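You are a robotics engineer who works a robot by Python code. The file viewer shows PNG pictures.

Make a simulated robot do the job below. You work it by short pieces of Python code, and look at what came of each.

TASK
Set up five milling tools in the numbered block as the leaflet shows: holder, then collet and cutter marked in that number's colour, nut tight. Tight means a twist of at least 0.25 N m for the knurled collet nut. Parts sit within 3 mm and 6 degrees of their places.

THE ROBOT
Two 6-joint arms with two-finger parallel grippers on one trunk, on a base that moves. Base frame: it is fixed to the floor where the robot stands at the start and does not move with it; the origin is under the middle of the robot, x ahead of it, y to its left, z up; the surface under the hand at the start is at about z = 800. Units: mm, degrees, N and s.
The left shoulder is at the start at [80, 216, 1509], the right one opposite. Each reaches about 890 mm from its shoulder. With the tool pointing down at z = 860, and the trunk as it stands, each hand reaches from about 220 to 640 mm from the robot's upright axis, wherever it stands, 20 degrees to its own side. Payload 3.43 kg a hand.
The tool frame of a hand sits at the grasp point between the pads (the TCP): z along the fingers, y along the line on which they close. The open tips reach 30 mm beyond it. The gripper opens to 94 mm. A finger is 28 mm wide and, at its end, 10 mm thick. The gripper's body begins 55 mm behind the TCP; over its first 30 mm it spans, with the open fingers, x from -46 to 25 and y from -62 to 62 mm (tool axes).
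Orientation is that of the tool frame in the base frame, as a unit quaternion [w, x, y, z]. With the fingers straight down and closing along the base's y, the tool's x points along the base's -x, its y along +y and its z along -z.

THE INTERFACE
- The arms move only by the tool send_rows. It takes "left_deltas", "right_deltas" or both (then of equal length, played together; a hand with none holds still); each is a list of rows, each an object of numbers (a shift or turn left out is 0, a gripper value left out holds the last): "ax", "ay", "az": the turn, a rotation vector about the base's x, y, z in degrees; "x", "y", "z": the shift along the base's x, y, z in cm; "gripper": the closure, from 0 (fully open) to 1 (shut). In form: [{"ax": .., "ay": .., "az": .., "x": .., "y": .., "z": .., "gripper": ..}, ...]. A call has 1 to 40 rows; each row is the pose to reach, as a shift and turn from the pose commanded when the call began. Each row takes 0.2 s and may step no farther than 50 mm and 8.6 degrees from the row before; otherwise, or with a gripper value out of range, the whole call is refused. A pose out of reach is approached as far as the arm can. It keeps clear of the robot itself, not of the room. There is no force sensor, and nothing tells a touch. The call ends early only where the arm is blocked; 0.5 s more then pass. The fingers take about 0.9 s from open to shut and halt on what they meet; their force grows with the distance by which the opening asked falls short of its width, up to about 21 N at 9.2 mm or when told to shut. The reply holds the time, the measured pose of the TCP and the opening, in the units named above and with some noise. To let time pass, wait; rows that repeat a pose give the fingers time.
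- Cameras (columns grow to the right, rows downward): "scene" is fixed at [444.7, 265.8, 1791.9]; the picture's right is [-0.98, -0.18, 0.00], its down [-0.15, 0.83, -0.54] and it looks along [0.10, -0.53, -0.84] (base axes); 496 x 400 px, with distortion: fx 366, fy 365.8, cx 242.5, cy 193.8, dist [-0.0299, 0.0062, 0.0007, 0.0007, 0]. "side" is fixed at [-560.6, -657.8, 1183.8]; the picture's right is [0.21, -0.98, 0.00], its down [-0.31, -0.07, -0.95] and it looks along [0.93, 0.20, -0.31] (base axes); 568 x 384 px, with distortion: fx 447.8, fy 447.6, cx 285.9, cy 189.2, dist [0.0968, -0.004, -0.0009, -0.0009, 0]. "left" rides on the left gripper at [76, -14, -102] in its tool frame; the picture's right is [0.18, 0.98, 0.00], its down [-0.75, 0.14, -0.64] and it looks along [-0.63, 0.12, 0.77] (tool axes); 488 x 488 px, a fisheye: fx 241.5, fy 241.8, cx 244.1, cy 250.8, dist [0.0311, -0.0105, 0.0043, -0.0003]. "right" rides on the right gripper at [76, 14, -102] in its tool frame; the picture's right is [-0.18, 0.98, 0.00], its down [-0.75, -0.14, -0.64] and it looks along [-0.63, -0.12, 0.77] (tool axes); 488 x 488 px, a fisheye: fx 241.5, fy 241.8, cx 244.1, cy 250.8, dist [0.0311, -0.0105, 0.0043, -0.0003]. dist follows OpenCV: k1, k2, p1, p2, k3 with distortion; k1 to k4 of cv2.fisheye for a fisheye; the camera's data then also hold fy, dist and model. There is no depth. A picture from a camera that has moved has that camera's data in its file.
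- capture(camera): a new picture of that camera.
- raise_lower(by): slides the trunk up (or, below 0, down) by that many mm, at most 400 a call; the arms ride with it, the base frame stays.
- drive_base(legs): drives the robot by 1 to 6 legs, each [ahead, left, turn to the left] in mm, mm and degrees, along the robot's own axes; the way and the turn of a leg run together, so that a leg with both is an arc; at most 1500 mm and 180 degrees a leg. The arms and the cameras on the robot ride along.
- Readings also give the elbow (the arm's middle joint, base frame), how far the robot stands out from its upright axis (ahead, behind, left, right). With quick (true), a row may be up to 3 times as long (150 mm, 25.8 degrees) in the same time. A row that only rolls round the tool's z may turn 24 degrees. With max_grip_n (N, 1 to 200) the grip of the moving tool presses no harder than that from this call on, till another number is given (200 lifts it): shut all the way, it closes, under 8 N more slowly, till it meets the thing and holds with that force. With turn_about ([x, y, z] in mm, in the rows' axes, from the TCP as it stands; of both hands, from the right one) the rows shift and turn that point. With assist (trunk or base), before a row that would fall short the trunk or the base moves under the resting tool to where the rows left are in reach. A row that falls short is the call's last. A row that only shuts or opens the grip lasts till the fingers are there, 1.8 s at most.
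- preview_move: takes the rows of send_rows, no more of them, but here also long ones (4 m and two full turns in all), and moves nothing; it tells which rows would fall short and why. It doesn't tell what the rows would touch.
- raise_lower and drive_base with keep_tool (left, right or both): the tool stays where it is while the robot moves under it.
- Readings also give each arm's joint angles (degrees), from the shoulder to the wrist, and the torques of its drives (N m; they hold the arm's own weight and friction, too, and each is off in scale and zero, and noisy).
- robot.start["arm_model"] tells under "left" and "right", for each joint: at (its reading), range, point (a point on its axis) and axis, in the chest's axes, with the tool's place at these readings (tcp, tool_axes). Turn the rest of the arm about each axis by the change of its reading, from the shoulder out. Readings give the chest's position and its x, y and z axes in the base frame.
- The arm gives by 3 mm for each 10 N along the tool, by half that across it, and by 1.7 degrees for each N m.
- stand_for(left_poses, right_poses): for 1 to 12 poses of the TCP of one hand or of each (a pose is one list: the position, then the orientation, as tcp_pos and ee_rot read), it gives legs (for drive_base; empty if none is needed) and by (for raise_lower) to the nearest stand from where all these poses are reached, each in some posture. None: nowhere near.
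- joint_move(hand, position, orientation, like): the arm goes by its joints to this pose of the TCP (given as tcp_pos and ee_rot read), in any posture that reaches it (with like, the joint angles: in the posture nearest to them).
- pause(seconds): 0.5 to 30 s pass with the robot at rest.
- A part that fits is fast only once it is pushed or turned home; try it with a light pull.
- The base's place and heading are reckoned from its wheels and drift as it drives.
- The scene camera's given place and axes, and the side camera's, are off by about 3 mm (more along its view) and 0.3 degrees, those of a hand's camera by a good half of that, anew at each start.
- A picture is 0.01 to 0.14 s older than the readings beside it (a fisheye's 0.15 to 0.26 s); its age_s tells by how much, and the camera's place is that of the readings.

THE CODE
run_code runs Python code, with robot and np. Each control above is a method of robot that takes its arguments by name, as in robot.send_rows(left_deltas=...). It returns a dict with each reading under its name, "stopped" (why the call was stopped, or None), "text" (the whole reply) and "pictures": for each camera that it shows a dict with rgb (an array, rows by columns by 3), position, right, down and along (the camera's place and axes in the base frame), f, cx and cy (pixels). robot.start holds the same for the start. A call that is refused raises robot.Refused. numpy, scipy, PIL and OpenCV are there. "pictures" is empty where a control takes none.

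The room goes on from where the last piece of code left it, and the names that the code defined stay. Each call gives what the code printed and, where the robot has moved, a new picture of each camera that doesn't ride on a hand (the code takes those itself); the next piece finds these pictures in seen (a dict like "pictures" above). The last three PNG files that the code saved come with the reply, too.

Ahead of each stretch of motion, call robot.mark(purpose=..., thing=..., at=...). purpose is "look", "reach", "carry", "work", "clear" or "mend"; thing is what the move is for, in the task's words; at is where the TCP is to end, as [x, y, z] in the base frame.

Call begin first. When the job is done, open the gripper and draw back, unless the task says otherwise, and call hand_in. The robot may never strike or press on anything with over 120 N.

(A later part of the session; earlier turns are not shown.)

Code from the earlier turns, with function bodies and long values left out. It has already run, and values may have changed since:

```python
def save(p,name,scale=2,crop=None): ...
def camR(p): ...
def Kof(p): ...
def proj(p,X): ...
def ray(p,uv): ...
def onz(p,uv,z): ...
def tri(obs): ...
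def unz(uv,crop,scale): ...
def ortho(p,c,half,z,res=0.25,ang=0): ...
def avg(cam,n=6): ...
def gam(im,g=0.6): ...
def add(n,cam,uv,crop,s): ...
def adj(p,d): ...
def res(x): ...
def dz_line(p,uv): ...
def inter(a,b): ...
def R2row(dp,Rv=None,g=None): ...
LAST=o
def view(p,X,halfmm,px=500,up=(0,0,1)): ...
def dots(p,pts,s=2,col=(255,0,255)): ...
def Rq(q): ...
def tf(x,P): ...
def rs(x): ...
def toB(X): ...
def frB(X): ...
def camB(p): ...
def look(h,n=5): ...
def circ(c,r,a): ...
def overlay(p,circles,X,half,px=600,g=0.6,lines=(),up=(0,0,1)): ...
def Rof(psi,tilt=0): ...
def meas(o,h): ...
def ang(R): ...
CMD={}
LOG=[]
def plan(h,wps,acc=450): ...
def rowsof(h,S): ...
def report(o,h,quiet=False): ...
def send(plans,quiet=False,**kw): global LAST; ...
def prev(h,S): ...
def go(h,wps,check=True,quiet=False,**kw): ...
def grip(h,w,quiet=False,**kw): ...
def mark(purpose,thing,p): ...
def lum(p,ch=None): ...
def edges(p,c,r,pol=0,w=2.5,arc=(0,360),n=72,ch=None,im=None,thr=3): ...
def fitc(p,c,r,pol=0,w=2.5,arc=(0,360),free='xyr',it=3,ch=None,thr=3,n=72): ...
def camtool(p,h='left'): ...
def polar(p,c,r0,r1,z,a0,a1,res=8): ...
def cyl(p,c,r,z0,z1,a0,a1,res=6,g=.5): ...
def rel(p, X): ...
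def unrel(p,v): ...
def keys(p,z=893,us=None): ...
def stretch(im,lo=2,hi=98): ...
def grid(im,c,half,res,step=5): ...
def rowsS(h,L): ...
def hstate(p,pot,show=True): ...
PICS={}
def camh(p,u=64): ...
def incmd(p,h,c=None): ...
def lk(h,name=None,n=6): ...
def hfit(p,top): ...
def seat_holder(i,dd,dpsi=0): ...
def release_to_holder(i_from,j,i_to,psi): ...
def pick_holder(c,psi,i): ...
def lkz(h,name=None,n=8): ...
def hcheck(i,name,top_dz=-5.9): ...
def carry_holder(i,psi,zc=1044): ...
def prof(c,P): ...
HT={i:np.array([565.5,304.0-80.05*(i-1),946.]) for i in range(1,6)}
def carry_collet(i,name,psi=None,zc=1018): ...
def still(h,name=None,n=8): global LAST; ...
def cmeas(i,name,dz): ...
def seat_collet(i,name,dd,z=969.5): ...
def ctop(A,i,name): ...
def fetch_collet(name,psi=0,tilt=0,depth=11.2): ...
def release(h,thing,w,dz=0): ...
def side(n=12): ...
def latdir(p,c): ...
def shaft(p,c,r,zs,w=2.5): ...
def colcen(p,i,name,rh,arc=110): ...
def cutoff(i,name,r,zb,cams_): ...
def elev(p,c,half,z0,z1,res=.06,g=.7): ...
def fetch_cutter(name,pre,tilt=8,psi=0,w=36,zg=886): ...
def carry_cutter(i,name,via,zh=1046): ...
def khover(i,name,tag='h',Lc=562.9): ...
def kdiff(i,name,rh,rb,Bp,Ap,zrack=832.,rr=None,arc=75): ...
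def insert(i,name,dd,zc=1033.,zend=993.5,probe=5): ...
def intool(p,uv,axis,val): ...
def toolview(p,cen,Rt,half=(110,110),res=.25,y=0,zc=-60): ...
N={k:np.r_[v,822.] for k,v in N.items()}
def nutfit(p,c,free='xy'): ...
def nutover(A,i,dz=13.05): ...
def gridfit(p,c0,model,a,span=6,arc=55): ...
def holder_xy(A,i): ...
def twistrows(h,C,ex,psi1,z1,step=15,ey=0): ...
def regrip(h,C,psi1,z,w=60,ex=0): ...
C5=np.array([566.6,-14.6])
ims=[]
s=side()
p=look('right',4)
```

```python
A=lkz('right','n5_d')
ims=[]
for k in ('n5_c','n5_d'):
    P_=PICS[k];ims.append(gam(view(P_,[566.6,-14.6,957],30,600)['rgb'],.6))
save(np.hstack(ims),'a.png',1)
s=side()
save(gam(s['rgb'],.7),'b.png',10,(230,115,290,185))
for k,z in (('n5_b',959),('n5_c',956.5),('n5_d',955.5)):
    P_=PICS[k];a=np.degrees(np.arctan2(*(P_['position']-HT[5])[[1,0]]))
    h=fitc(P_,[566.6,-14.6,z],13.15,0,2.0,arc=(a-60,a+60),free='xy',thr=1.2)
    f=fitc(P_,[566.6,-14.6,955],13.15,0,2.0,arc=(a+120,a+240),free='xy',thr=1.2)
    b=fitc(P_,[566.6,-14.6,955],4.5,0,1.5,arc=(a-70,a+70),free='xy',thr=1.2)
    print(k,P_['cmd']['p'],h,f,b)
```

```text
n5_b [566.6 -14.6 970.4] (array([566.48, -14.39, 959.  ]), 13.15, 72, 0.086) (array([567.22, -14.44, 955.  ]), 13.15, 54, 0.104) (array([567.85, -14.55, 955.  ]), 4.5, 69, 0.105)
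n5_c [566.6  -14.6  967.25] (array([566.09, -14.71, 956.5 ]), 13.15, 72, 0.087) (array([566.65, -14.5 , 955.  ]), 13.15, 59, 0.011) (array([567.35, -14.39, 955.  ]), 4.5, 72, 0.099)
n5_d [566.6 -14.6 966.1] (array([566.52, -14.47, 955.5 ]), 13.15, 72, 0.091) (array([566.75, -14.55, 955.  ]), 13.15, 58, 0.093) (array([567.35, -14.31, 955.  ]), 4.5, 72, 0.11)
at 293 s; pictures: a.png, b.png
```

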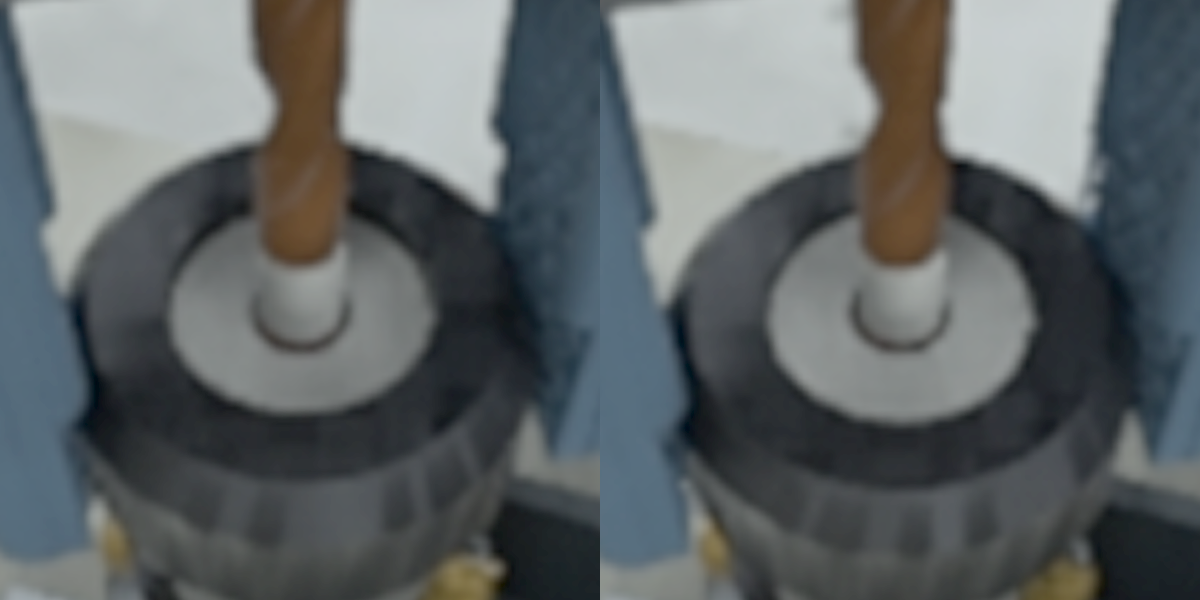

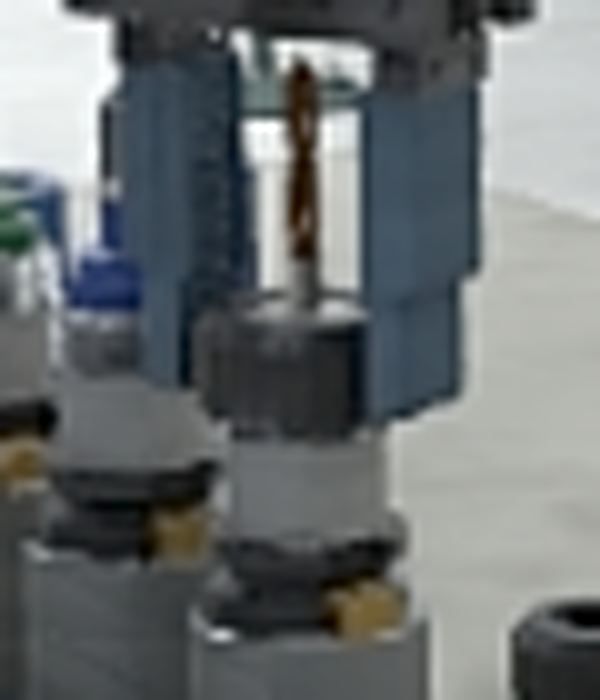

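```python
o=regrip('right',C5,180,966.5)
A=lk('right','n5_e0')
mark('work','collet nut',[*C5,965.5])
for ps in (120,60,0,-75,-155):
    z=CMD['right']['p'][2]-(CMD['right']['psi']-ps)/360*1.5
    o=send({'right':twistrows('right',C5,0,ps,z,15)});print(o['right_joint angles'],LOG[-1][2])
    if o['right_joint torques'][6]>0.18: break
A=lk('right','n5_e1')
ims=[]
for k in ('n5_e0','n5_e1'):
    P_=PICS[k];ims.append(gam(P_['rgb'][160:270,190:300],.6))
save(np.hstack(ims),'a.png',5)
```

```text
right t=297.9 cmd [566.6 -14.6 966.5] 180.0 0.0 | err [0.31 0.28 0.4 ] [0.29 0.   0.  ] w 49.4 tq [-0.08, 9.29, 0.75, 6.98, -0.1, 0.03, 0.02] S 1508.1 
right t=299.3 cmd [566.6  -14.6  966.25] 120.0 0.0 | err [0.09 0.07 0.45] [-0.34  0.    0.  ] w 49.4 tq [-1.0, 8.19, 0.67, 6.53, 0.62, -0.15, 0.07] S 1508.1 
[-11.6, -6.7, 0.0, 108.4, -0.1, -101.7, -106.4] [566.69 -14.53 966.7 ]
right t=300.8 cmd [566.6 -14.6 966. ] 60.0 0.0 | err [-1.47  0.11  0.6 ] [ 0.15 -0.1   0.13] w 48.1 tq [1.18, 7.74, 0.65, 6.31, -0.4, -0.37, 0.26] S 1508.2 
[-11.6, -6.7, 0.0, 108.3, 0.0, -101.7, -46.9] [565.13 -14.49 966.6 ]
at 301 s; pictures: scene, side, a.png
```

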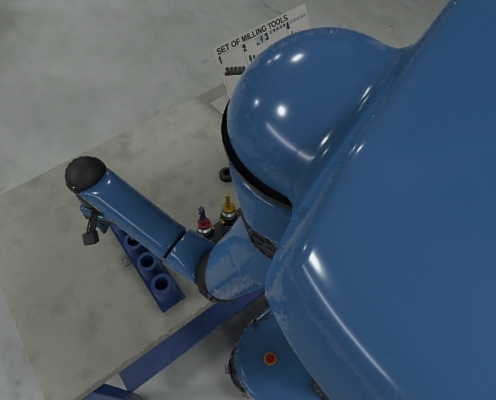

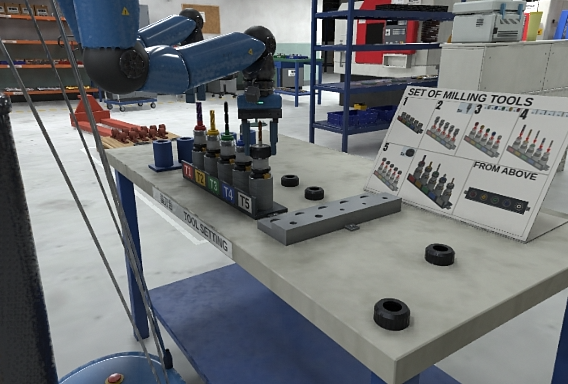

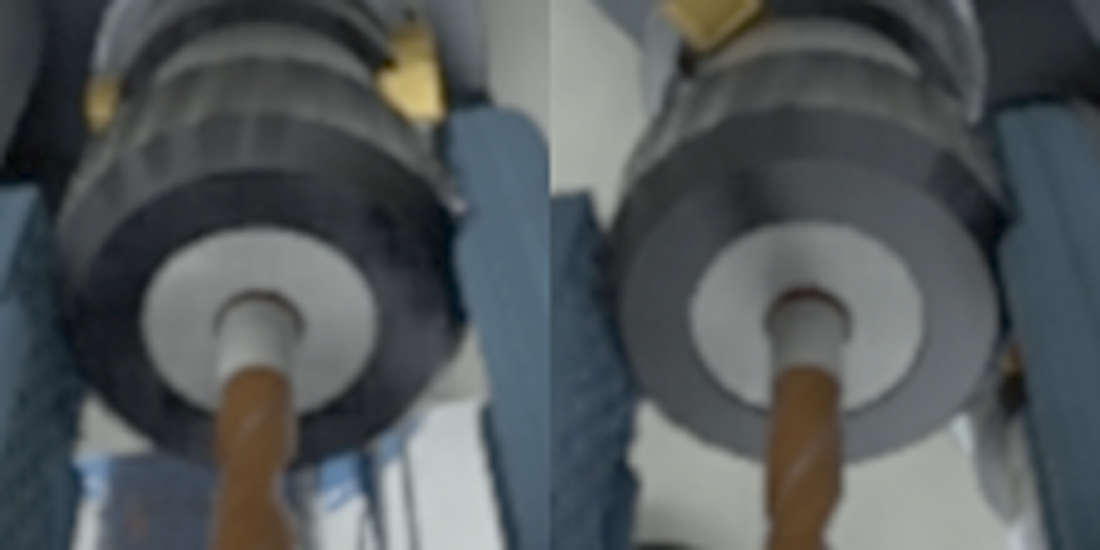

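```python
for k in range(4):
    ps=CMD['right']['psi']-4
    o=send({'right':rowsS('right',[dict(psi=ps)])});print(o['right_joint angles'])
    if o['right_joint torques'][6]>0.6: break
A=lk('right','n5_e2')
ims=[]
for k in ('n5_e1','n5_e2'):
    P_=PICS[k];ims.append(gam(P_['rgb'][160:270,190:300],.6))
save(np.hstack(ims),'a.png',5)
```

```text
right t=301.4 cmd [566.6 -14.6 966. ] 56.0 0.0 | err [-1.47  0.11  0.6 ] [0.33 0.   0.  ] w 48.1 tq [0.64, 6.93, 0.66, 5.95, -0.04, -0.51, 0.35] S 1508.5 
[-11.7, -6.7, 0.0, 108.4, -0.1, -101.6, -43.0]
right t=301.9 cmd [566.6 -14.6 966. ] 52.0 0.0 | err [-1.47  0.11  0.6 ] [ 0.53 -0.12 -0.11] w 48.1 tq [0.13, 6.62, 0.65, 6.07, 0.0, -0.54, 0.38] S 1508.5 
[-11.7, -6.7, 0.0, 108.4, -0.1, -101.6, -39.2]
right t=302.3 cmd [566.6 -14.6 966. ] 48.0 0.0 | err [-1.4   0.04  0.6 ] [0.63 0.   0.  ] w 48.1 tq [1.3, 7.83, 0.61, 5.99, -0.21, -0.43, 0.45] S 1508.4 
[-11.6, -6.7, 0.0, 108.3, 0.0, -101.6, -35.4]
right t=303.1 cmd [566.6 -14.6 966. ] 44.0 0.0 | err [-1.47 -0.03  0.6 ] [ 0.39 -0.11  0.  ] w 48.1 tq [-0.14, 6.95, 0.76, 7.2, -0.1, -0.68, 0.47] S 1508.4 
[-11.6, -6.7, 0.0, 108.4, -0.1, -101.6, -31.2]
at 303 s; pictures: scene, side, a.png
```

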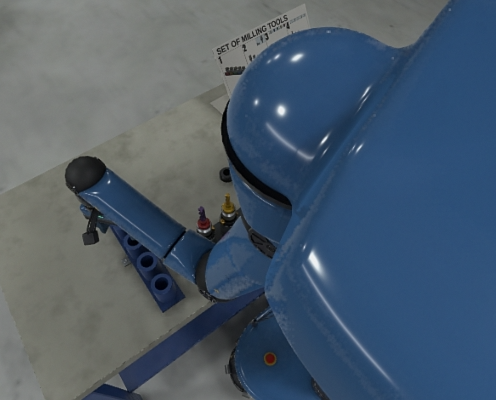

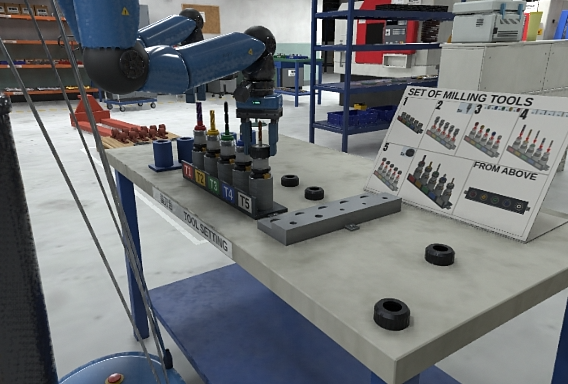

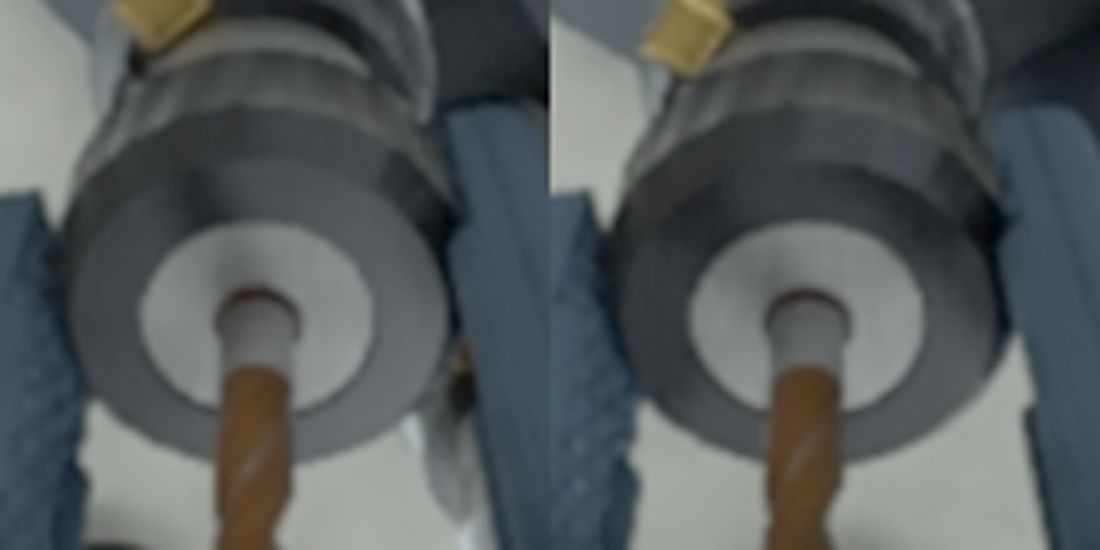

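```python
o=send({'right':rowsS('right',[dict(psi=39),dict(psi=34)])});print(o['right_joint angles'])
A=lk('right','n5_e3')
ims=[]
for k in ('n5_e2','n5_e3'):
    P_=PICS[k];ims.append(gam(P_['rgb'][160:270,190:300],.6))
save(np.hstack(ims),'a.png',5)
print(N)
save(gam(A['rgb'],.7),'b.png',2)
```

```text
right t=303.8 cmd [566.6 -14.6 966. ] 34.0 0.0 | err [-1.4 -0.1  0.5] [0.75 0.   0.  ] w 48.1 tq [1.57, 8.45, 0.78, 6.99, -0.46, -0.43, 0.54] S 1508.4 
[-11.6, -6.7, 0.0, 108.4, 0.0, -101.6, -21.5]
{1: array([739. , 111.5, 822. ]), 2: array([726. , -13.5, 822. ]), 3: array([ 576.6, -347. ,  822. ]), 4: array([ 699. , -415.7,  822. ]), 5: array([ 485.5, -496. ,  822. ])}
at 304 s; pictures: scene, side, a.png, b.png
```

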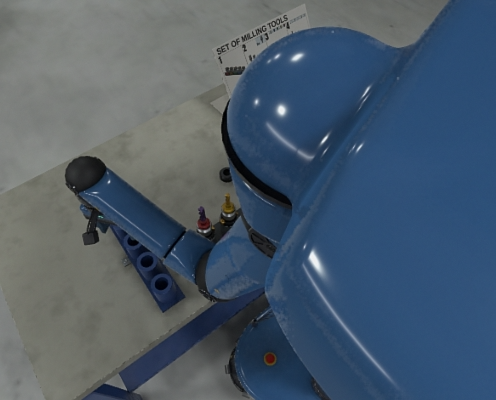

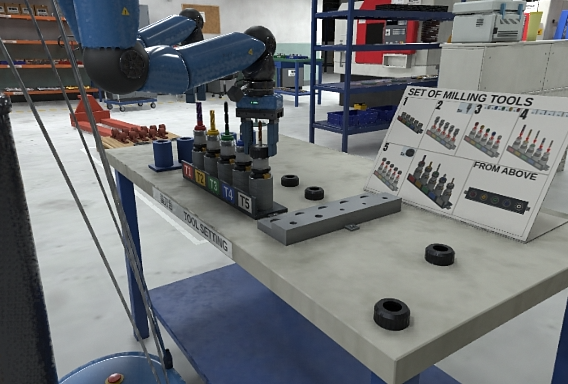

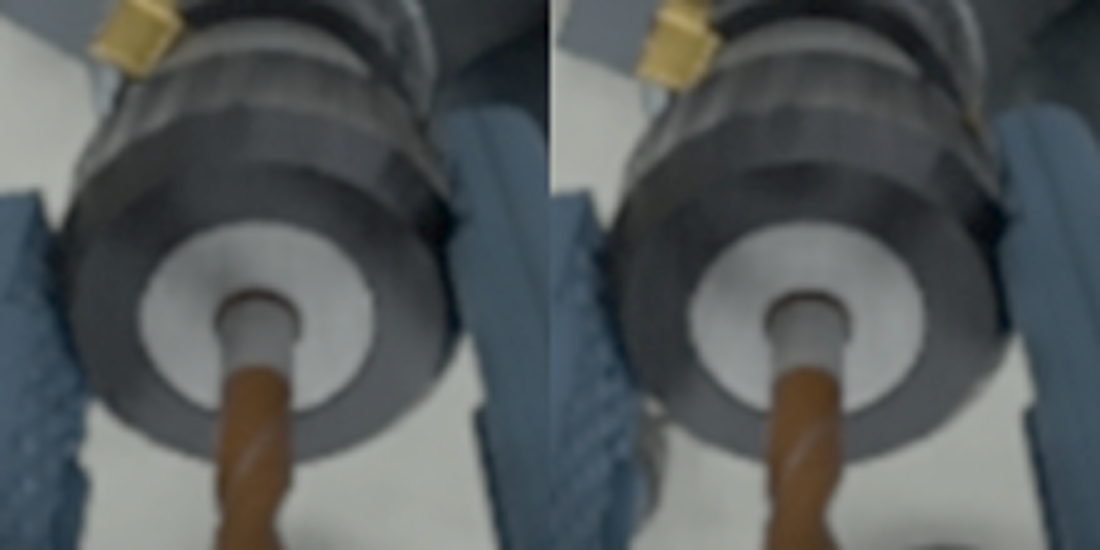

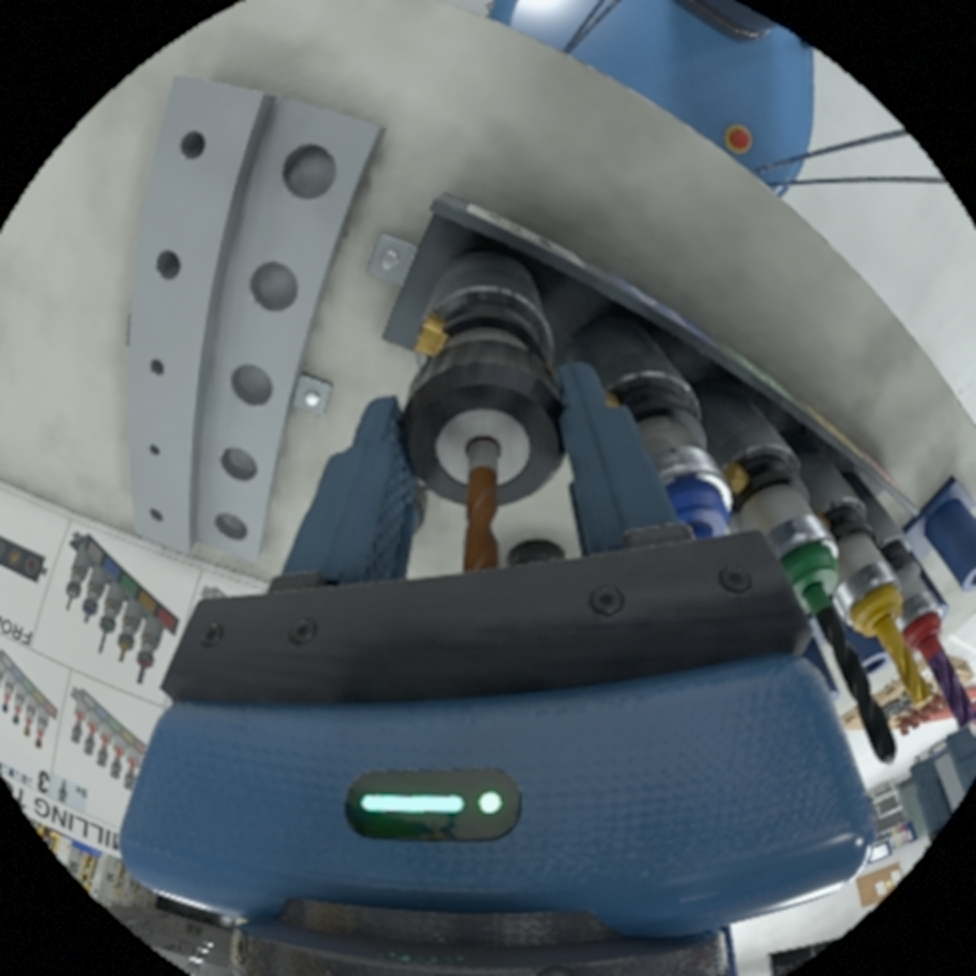

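```python
release('right','collet nut',72)
c=CMD['right'];xt=Rof(c['psi'])[:,0]
tgt=np.array([487,-496,868.])
mark('reach','collet nut',[487,-496,833.5])
go('right',[dict(p=c['p']+55*xt+[0,0,18],r=30,v=150),dict(p=[495,-380,950],psi=55,r=90,v=230),dict(p=tgt,psi=60,v=200)])
A=still('right','h_n5')
r=nutfit(A,np.array([487,-496,822.]))
save(overlay(A,[(r[0],13),(r[1],24.2),(r[2],21)],[487,-496,815],45,700,.5),'a.png',1)
save(gam(A['rgb'],.7),'b.png',2)
```

```text
right t=308.7 cmd [ 487. -496.  868.] 60.0 0.0 | err [-1.72 -0.4   2.1 ] [ 0.15 -0.24 -0.08] w 72.2 tq [-0.46, 21.08, 0.63, 6.49, -0.11, 0.01, 0.07] S 1508.4 
hole (array([ 487.74, -494.98,  822.  ]), np.float64(13.32), 48, 0.058) bottom (array([ 486.88, -495.52,  800.5 ]), 24.2, 72, 0.173) top (array([ 488.19, -494.77,  822.  ]), 21, 68, 0.103)
at 309 s; pictures: scene, side, a.png, b.png
```

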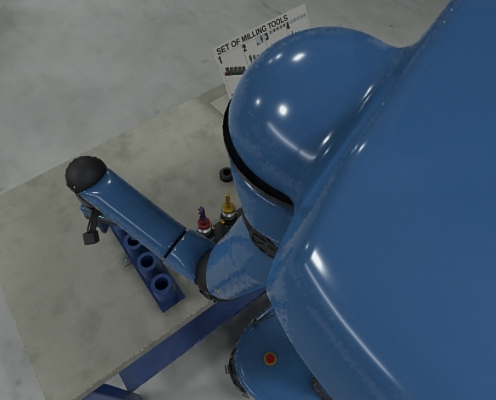

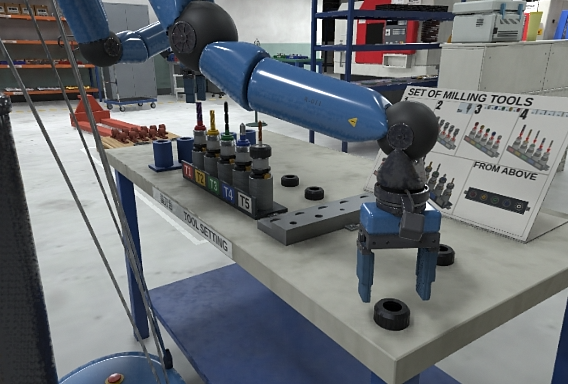

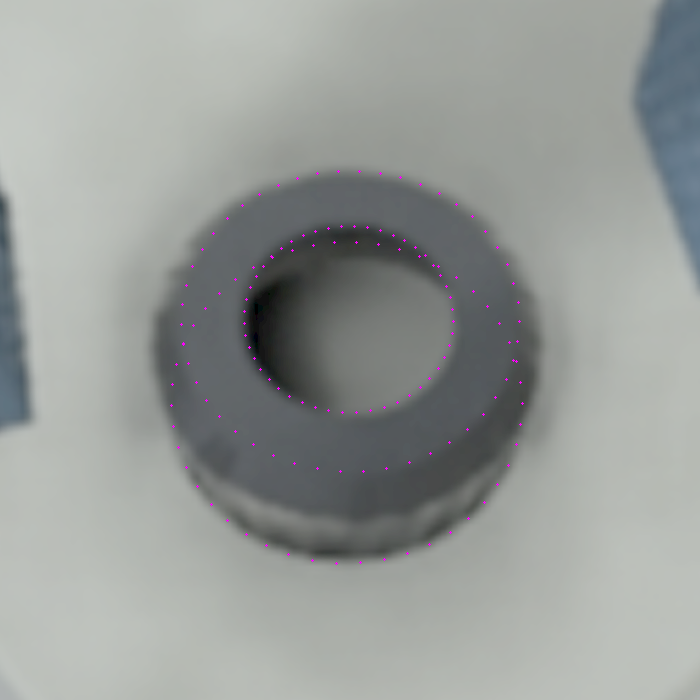

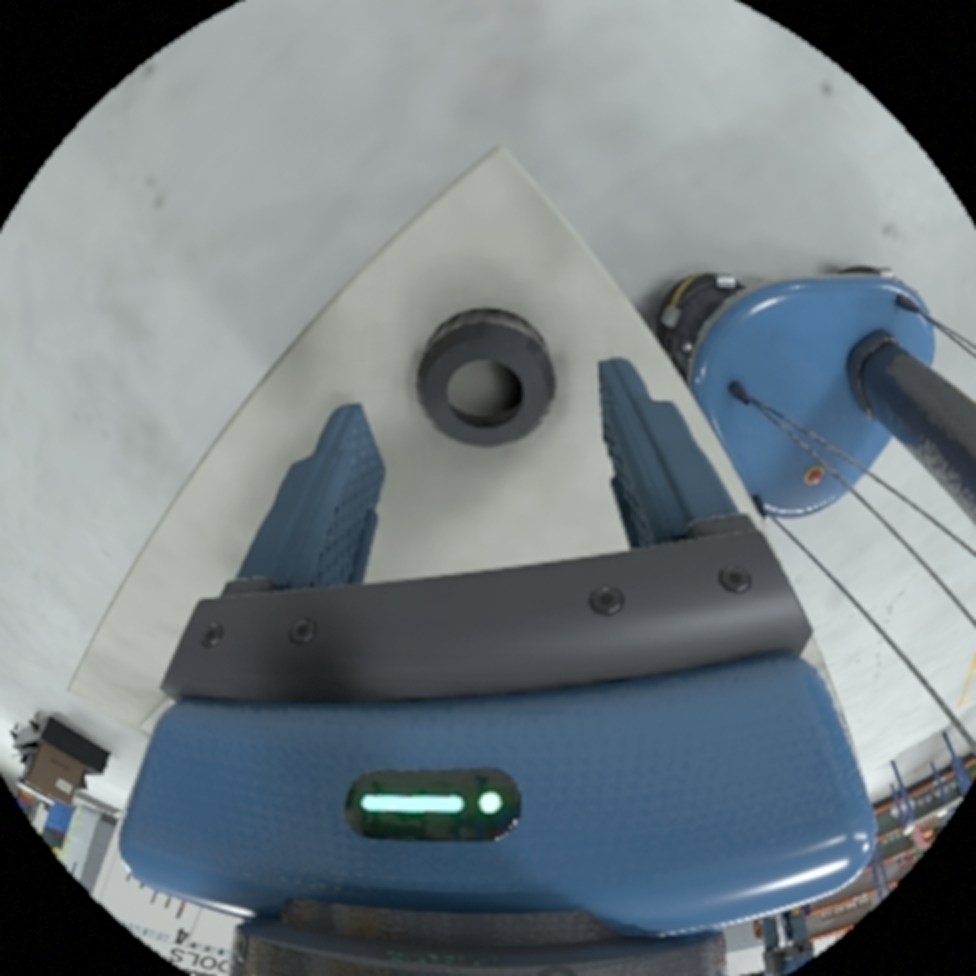

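```python
s=side()
for uv in [(365,191),(526,241),(568,222)]:
    rr=ray(s,np.array([uv],float))[0];print(uv,s['position']+rr*(800-s['position'][2])/rr[2])
mark('reach','collet nut',[487.6,-495.1,833])
go('right',[dict(p=[487.6,-495.1,833],w=64,v=80)])
grip('right',0)
zg=LOG[-1][2][2];print('grip z',zg)
mark('carry','collet nut',[566.5,65.3,968])
W=[dict(z=880,r=30,v=150),dict(p=[560,-300,990],psi=100,r=90,v=230),dict(p=[650,-30,1036],psi=145,r=70,v=200),dict(p=[600,65.3,1037],psi=150,r=30,v=150),dict(p=[566.5,65.3,1037],v=100)]
S=plan('right',W);print(S[:,:4].round(0));print(prev('right',S))
print('min dist to T5',np.min(np.hypot(S[:,0]-566.5,S[:,1]+14.5)))
```

```text
(365, 191) [868.54 -52.53 800.  ]
(526, 241) [ 901.77 -459.76  800.  ]
(568, 222) [1070.09 -456.23  800.  ]
right t=310.3 cmd [ 487.6 -495.1  833. ] 60.0 0.0 | err [-0.18 -0.37  1.6 ] [ 0.15 -0.23  0.03] w 64.3 tq [0.08, 21.09, 0.68, 6.21, 0.0, -0.06, 0.02] S 1508.0 
right t=311.6 cmd [ 487.6 -495.1  833. ] 60.0 0.0 | err [-0.77 -1.2  -0.2 ] [ 0.15 -0.21  0.15] w 48.3 tq [0.58, 21.58, 0.7, 6.45, 0.07, 0.01, -0.04] S 1508.0 
grip z 832.8
[[ 488. -495.  842.   60.]
 [ 488. -493.  865.   60.]
 [ 492. -483.  884.   63.]
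 [ 499. -464.  897.   66.]
 [ 510. -434.  915.   73.]
 [ 524. -396.  936.   80.]
 [ 538. -360.  956.   88.]
 [ 550. -326.  972.   94.]
 [ 563. -291.  986.  101.]
 [ 575. -254.  996.  107.]
 [ 588. -217. 1004.  114.]
 [ 600. -180. 1010.  120.]
 [ 612. -143. 1017.  126.]
 [ 625. -106. 1023.  132.]
 [ 636.  -72. 1029.  138.]
 [ 640.  -42. 1033.  142.]
 [ 636.  -12. 1035.  145.]
 [ 625.   17. 1036.  147.]
 [ 612.   42. 1037.  149.]
 [ 597.   58. 1037.  150.]
 [ 576.   65. 1037.  150.]
 [ 566.   65. 1037.  150.]]
every row is in reach
min dist to T5 66.73276824191993
at 312 s; pictures: scene, side
```

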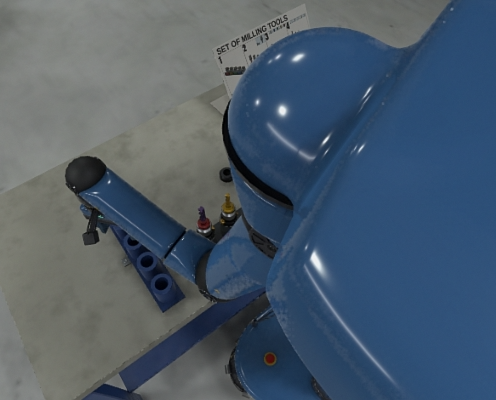

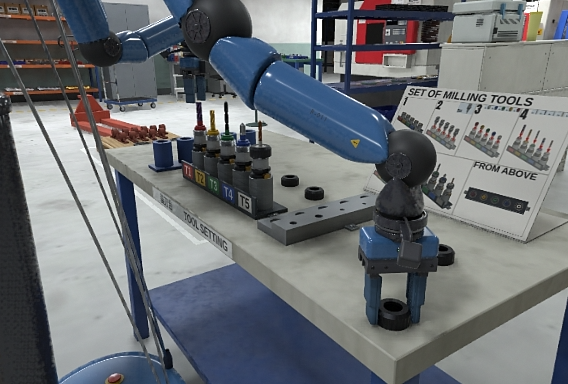

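```python
A=lk('right','g_n5');r=nutfit(A,np.array([487.6,-495.1,821.6]))
def intool(A,X):
    c=A['cmd'];return (np.array(X)-c['p'])@Rof(c['psi'],c['tilt'])
print('in tool',[intool(A,x) for x in r])
go('right',W[:-1]+[dict(p=[566.5,65.3,1037],v=100,r=6),dict(z=987,v=90)])
A=still('right','o_t4')
xy=holder_xy(A,4)
n_,t_=nutover(A,4,dz=11.8)
print(intool(A,t_))
save(gam(A['rgb'],.7),'a.png',2)
```

```text
hole (array([ 488.07, -494.69,  821.6 ]), np.float64(13.21), 57, 0.055) bottom (array([ 487.38, -495.5 ,  800.1 ]), 24.2, 66, 0.102) top (array([ 488.13, -494.67,  821.6 ]), 21, 72, 0.081)
in tool [array([-0.59, -0.21, 11.4 ]), array([ 0.46, -0.01, 32.9 ]), array([-0.63, -0.24, 11.4 ])]
right t=317.3 cmd [566.5  65.3 987. ] 150.0 0.0 | err [-0.05 -1.24  0.6 ] [-0.11 -0.05  0.25] w 48.3 tq [-0.41, 12.86, 0.67, 7.24, -0.06, -0.02, 0.09] S 1508.0 
holder [566.    64.85] 1.35 each [566.24  65.53 565.94  65.04 565.67  65.07]
nose (array([566.24,  65.53, 928.5 ]), 19.8, 52, 0.099) body (array([565.94,  65.07, 901.5 ]), 18.3, 72, 0.079) 
nut top (array([565.84,  65.76, 975.63]), 21, 72, 0.083) hole (array([565.85,  65.3 , 975.63]), 13.15, 44, 0.198) bottom (array([565.6 ,  65.57, 954.13]), 24.2, 58, 0.124)
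[-0.8  -0.07 11.8 ]
at 318 s; pictures: scene, side, b.png, a.png
```

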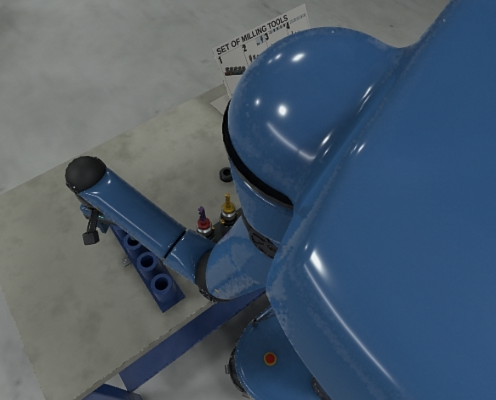

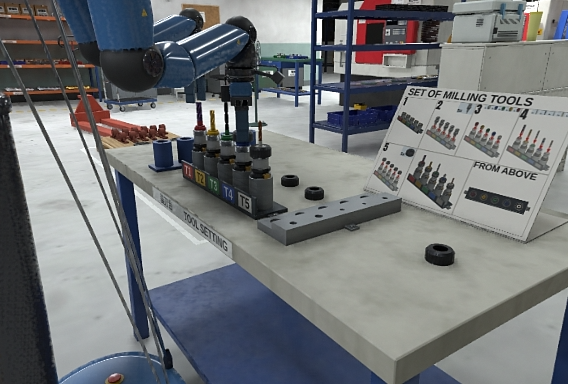

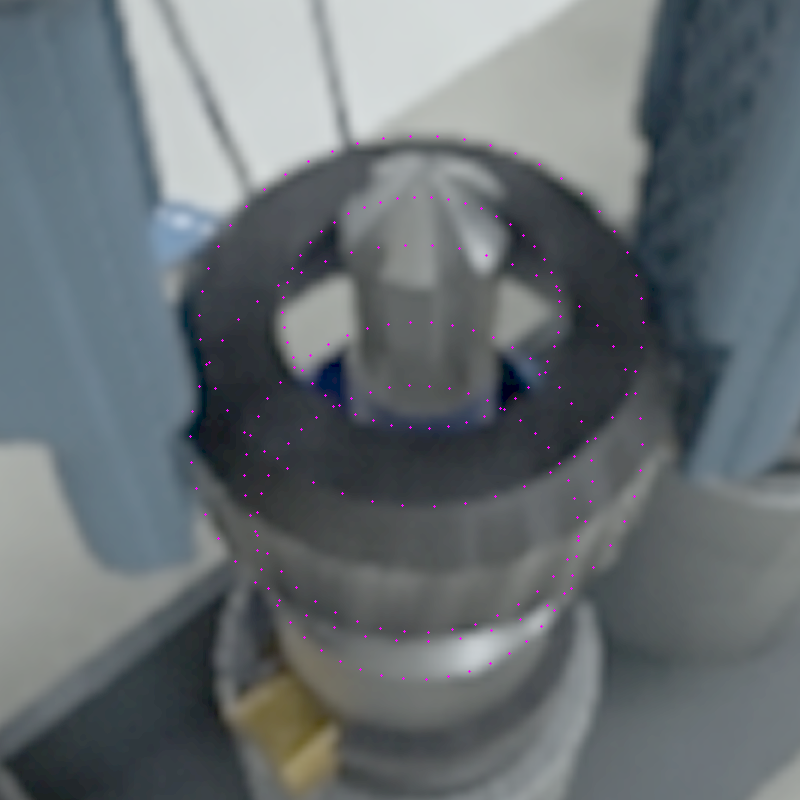

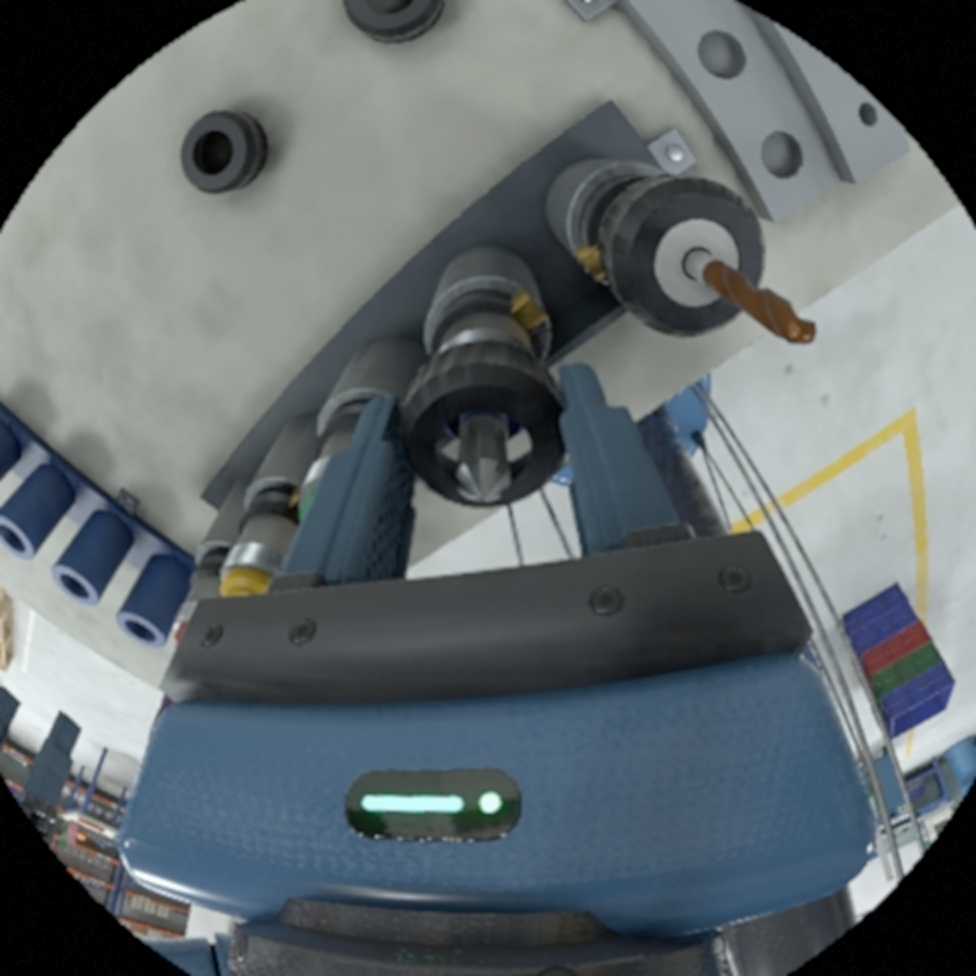

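```python
C4=np.array([566.0,65.2])
p1=np.r_[C4+0.7*Rof(150)[:2,0],970.5]
mark('carry','collet nut',p1)
o=go('right',[dict(p=p1,v=30)]);print(LOG[-1][2])
zc=LOG[-1][2][2]
if zc<975.6:
    mark('work','collet nut',[*C4,969.5])
    o=send({'right':twistrows('right',C4,0.7,-140,969.5,20)});print(o['right_joint angles'],LOG[-1][2])
def depth(A,C,name=None):
    # nut top above the collet face, from the near rim of the hole against the far rim of the collet face
    a=np.degrees(np.arctan2(*(A['position'][:2]-C)[[1,0]]));xt=np.array([np.cos(np.radians(a)),np.sin(np.radians(a))])
    zt=A['cmd']['p'][2]-11.8
    t=fitc(A,[*C,zt],21,1,2.5,arc=(a+135,a+225),free='xy',thr=1.2)
    h=fitc(A,[*C,zt],13.15,0,2.0,arc=(a-60,a+60),free='xy',thr=1.2)
    f=fitc(A,[*C,955],13.15,0,2.0,arc=(a+120,a+240),free='xy',thr=1.2)
    k=(A['position'][2]-zt)/np.hypot(*(A['position'][:2]-C))
    print('top',t,'near rim',h,'far face',f,'-> nut top z',round(zt-k*((h[0]-f[0])[:2]@xt),2))
A=lkz('right','t4_1');depth(A,C4)
save(gam(view(A,[*C4,957],35,700)['rgb'],.6),'a.png',1)
```

```text
right t=318.6 cmd [566.61  64.85 970.5 ] 150.0 0.0 | err [-1.11  0.37  2.6 ] [-0.11 -0.05  0.25] w 48.3 tq [0.8, 10.45, 0.79, 5.4, -0.04, 0.11, -0.03] S 1508.2 
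[565.5   65.22 973.1 ]
right t=322.2 cmd [566.54  65.65 969.5 ] -140.0 0.0 | err [-1.47 -0.56  2.6 ] [ 0.15 -0.    0.11] w 48.2 tq [-1.05, 10.83, 0.73, 6.34, 0.3, 0.4, 0.09] S 1509.5 
[-24.8, -2.4, 0.0, 104.7, -0.1, -102.4, 166.4] [565.07  65.09 972.1 ]
top (array([565.81,  65.36, 960.8 ]), 21, 39, 0.107) near rim (array([566.27,  65.56, 960.8 ]), 13.15, 66, 0.174) far face (array([565.33,  64.19, 955.  ]), 13.15, 26, 0.131) -> nut top z 958.6
at 322 s; pictures: scene, side, a.png
```

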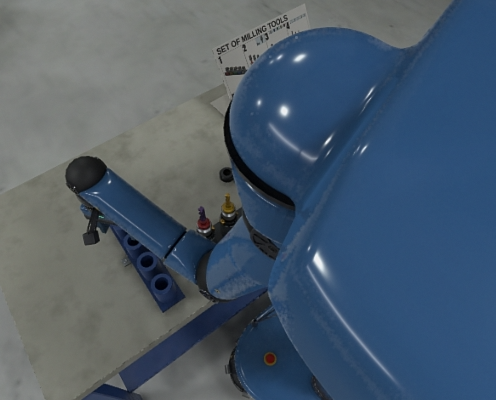

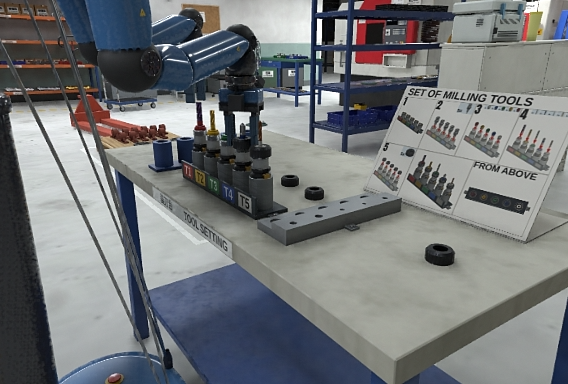

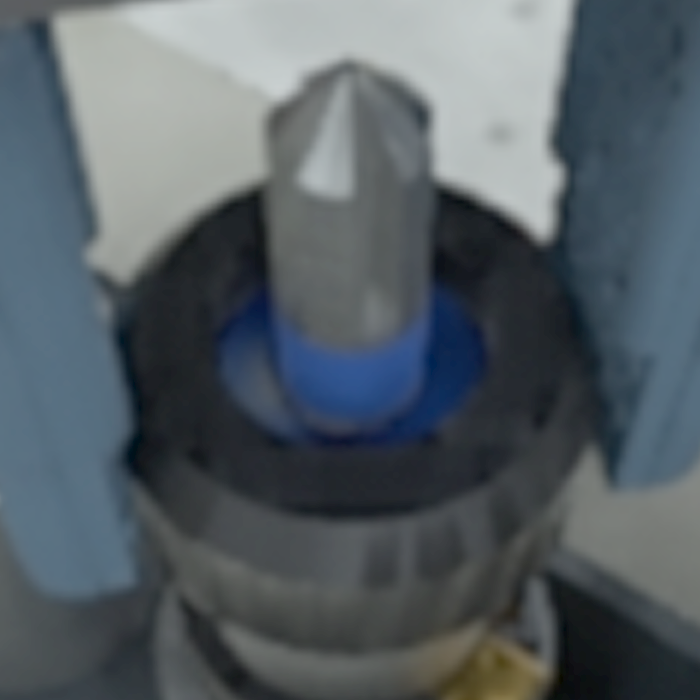

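```python
def stroke(h,C,hi,lo,z,w=60,step=22):
    # open, roll back to hi, shut, turn clockwise to lo following the 1.5 mm pitch
    c=CMD[h];keep=dict(c);z1=z-(hi-lo)/360*1.5
    mark('work','collet nut',[*C,z1])
    S0=rowsS(h,[dict(w=w)]);off=c['p'][:2]-np.array(C[:2])
    CMD[h]=dict(keep,w=w);S1=twistrows(h,C,0,hi,z,23.5);f=np.linspace(1,0,len(S1)+1)[1:];S1[:,:2]+=f[:,None]*off
    S2=S1[-1:].copy();S2[0,5]=0
    CMD[h]=dict(p=S2[0,:3].copy(),psi=hi,tilt=0,w=0);S3=twistrows(h,C,0,lo,z1,step)
    CMD[h]=keep
    o=send({h:np.vstack([S0,S1,S2,S3])});print('  J7',o[h+'_joint angles'][6],'torque',o[h+'_joint torques'][6],'z',LOG[-1][2][2]);return o
C4=np.array([566.2,65.3]);z=971.0
for k in range(3):
    o=stroke('right',C4,190,-140,z);z-=330/360*1.5
    if o['right_joint torques'][6]>0.2: break
A=lkz('right','t4_4');depth(A,C4)
save(gam(view(A,[*C4,957],35,700)['rgb'],.6),'a.png',1)
```

```text
right t=330.6 cmd [566.2   65.3  969.62] -140.0 0.0 | err [-0.22 -0.59  1.88] [ 0.03  0.12 -0.23] w 48.2 tq [0.01, 11.65, 0.71, 6.73, 0.0, 0.04, 0.07] S 1508.4 
  J7 166.4 torque 0.07 z 971.5
right t=339.0 cmd [566.2   65.3  968.25] -140.0 0.0 | err [-0.54 -1.99 -0.05] [ 0.15 -0.12  0.11] w 48.2 tq [0.51, 13.59, 0.7, 7.44, 0.06, -0.02, 0.04] S 1508.4 
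  J7 166.3 torque 0.04 z 968.2
right t=347.5 cmd [566.2   65.3  966.88] -140.0 0.0 | err [-1.85 -0.61  1.33] [ 0.15 -0.01  0.23] w 48.2 tq [0.19, 11.18, 0.52, 6.81, 0.37, 0.05, -0.04] S 1508.4 
  J7 166.4 torque -0.04 z 968.2
top (array([565.46,  65.  , 956.05]), 21, 48, 0.148) near rim (array([566.03,  65.28, 956.05]), 13.15, 72, 0.092) far face (array([566.25,  65.55, 955.  ]), 13.15, 37, 0.087) -> nut top z 956.53
at 347 s; pictures: scene, side, a.png
```

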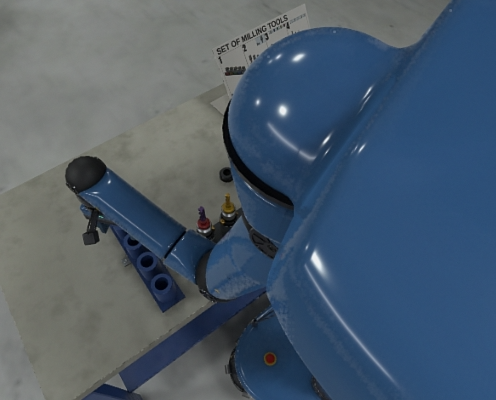

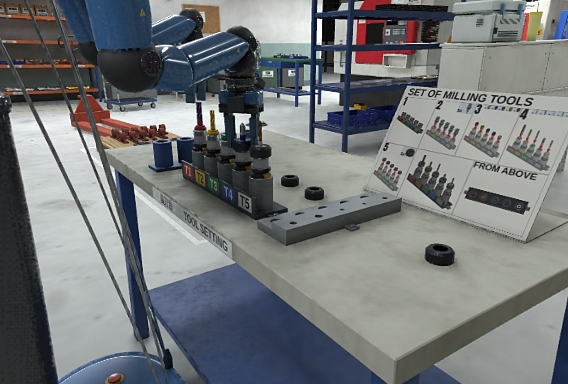

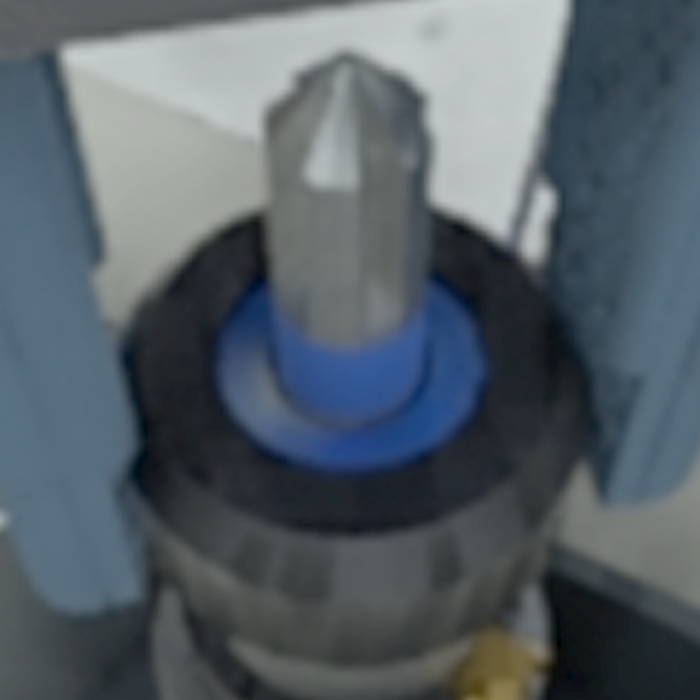

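```python
def tighten(h,C,lo,goal=0.5):
    tot=0
    while True:
        tq=LAST[h+'_joint torques'][6]
        if tq>=goal: print('tight',tq,'extra',tot);return True
        d=30 if tq<0.15 else float(np.clip((goal+.06-tq)/0.0115,6,28))
        ps=CMD[h]['psi']-d
        if ps<lo: print('wrist at its end');return False
        z=CMD[h]['p'][2]-d/360*1.5;tot+=d
        send({h:twistrows(h,C,0,ps,z,12)})
o=stroke('right',C4,190,20,z)
tighten('right',C4,-140)
A=lkz('right','t4_5');depth(A,C4)
save(gam(view(A,[*C4,957],35,700)['rgb'],.6),'a.png',1)
```

```text
right t=354.6 cmd [566.2   65.3  966.17] 20.0 0.0 | err [-0.18 -1.79  0.43] [0.4 0.  0. ] w 48.2 tq [-0.43, 11.92, 0.8, 6.54, -0.17, -0.06, 0.36] S 1508.4 
  J7 6.1 torque 0.36 z 966.6
right t=355.4 cmd [566.2   65.3  966.09] 2.6 0.0 | err [-0.12 -1.86  0.41] [ 0.88 -0.04  0.11] w 48.2 tq [0.8, 11.09, 0.68, 6.96, 0.04, -0.01, 0.43] S 1508.4 
right t=356.0 cmd [566.2   65.3  966.05] -8.7 0.0 | err [ 0.03 -1.87  0.45] [ 0.98 -0.1  -0.05] w 48.2 tq [0.76, 11.85, 0.71, 6.53, 0.04, 0.02, 0.63] S 1508.4 
tight 0.63 extra 28.695652173913054
top (array([567.37,  64.97, 955.05]), 21, 36, 0.109) near rim (array([566.65,  64.88, 955.05]), 13.15, 72, 0.09) far face (array([566.2 ,  65.17, 955.  ]), 13.15, 41, 0.102) -> nut top z 955.83
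at 356 s; pictures: scene, side, a.png
```

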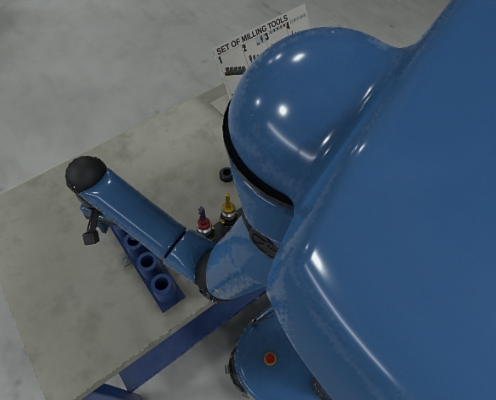

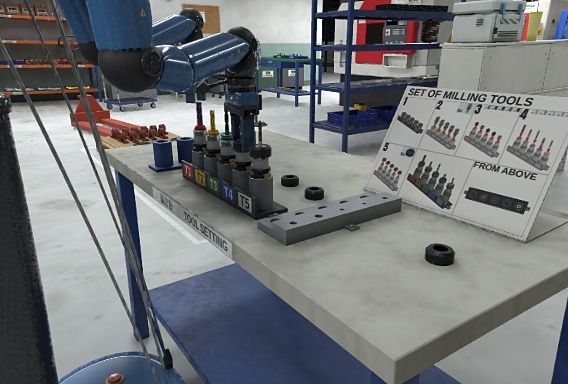

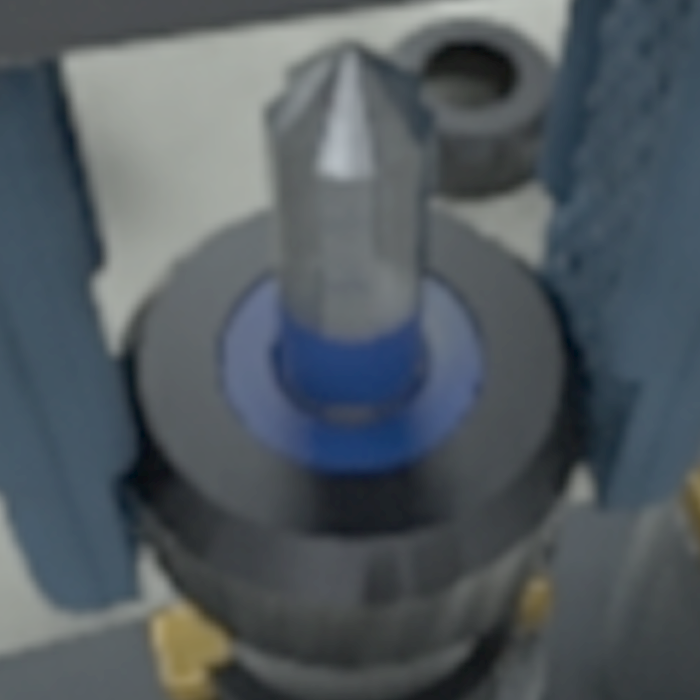

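```python
release('right','collet nut',70)
c=CMD['right'];xt=Rof(c['psi'])[:,0]
tgt=np.array([727.5,-13,868.])
mark('reach','collet nut',[727.5,-13,833])
W=[dict(p=c['p']-75*xt+[0,0,8],r=40,v=150),dict(p=[722,-8,925],psi=25,r=45,v=200),dict(p=tgt,psi=35,v=150)]
go('right',W)
A=still('right','h_n2')
r=nutfit(A,np.array([727.5,-13,822.]))
save(overlay(A,[(r[0],13),(r[1],24.2),(r[2],21)],[727.5,-13,815],45,700,.5),'a.png',1)
save(gam(A['rgb'],.7),'b.png',2)
```

```text
right t=360.2 cmd [727.5 -13.  868. ] 35.0 0.0 | err [-1.93 -1.25  1.5 ] [0.09 0.11 0.01] w 70.1 tq [-0.68, 20.47, 0.61, 6.31, 0.0, 0.04, 0.06] S 1508.4 
hole (array([729.12, -12.23, 822.  ]), np.float64(13.23), 72, 0.058) bottom (array([728.06, -12.55, 800.5 ]), 24.2, 72, 0.092) top (array([729.56, -12.08, 822.  ]), 21, 72, 0.2)
at 361 s; pictures: scene, side, a.png, b.png
```

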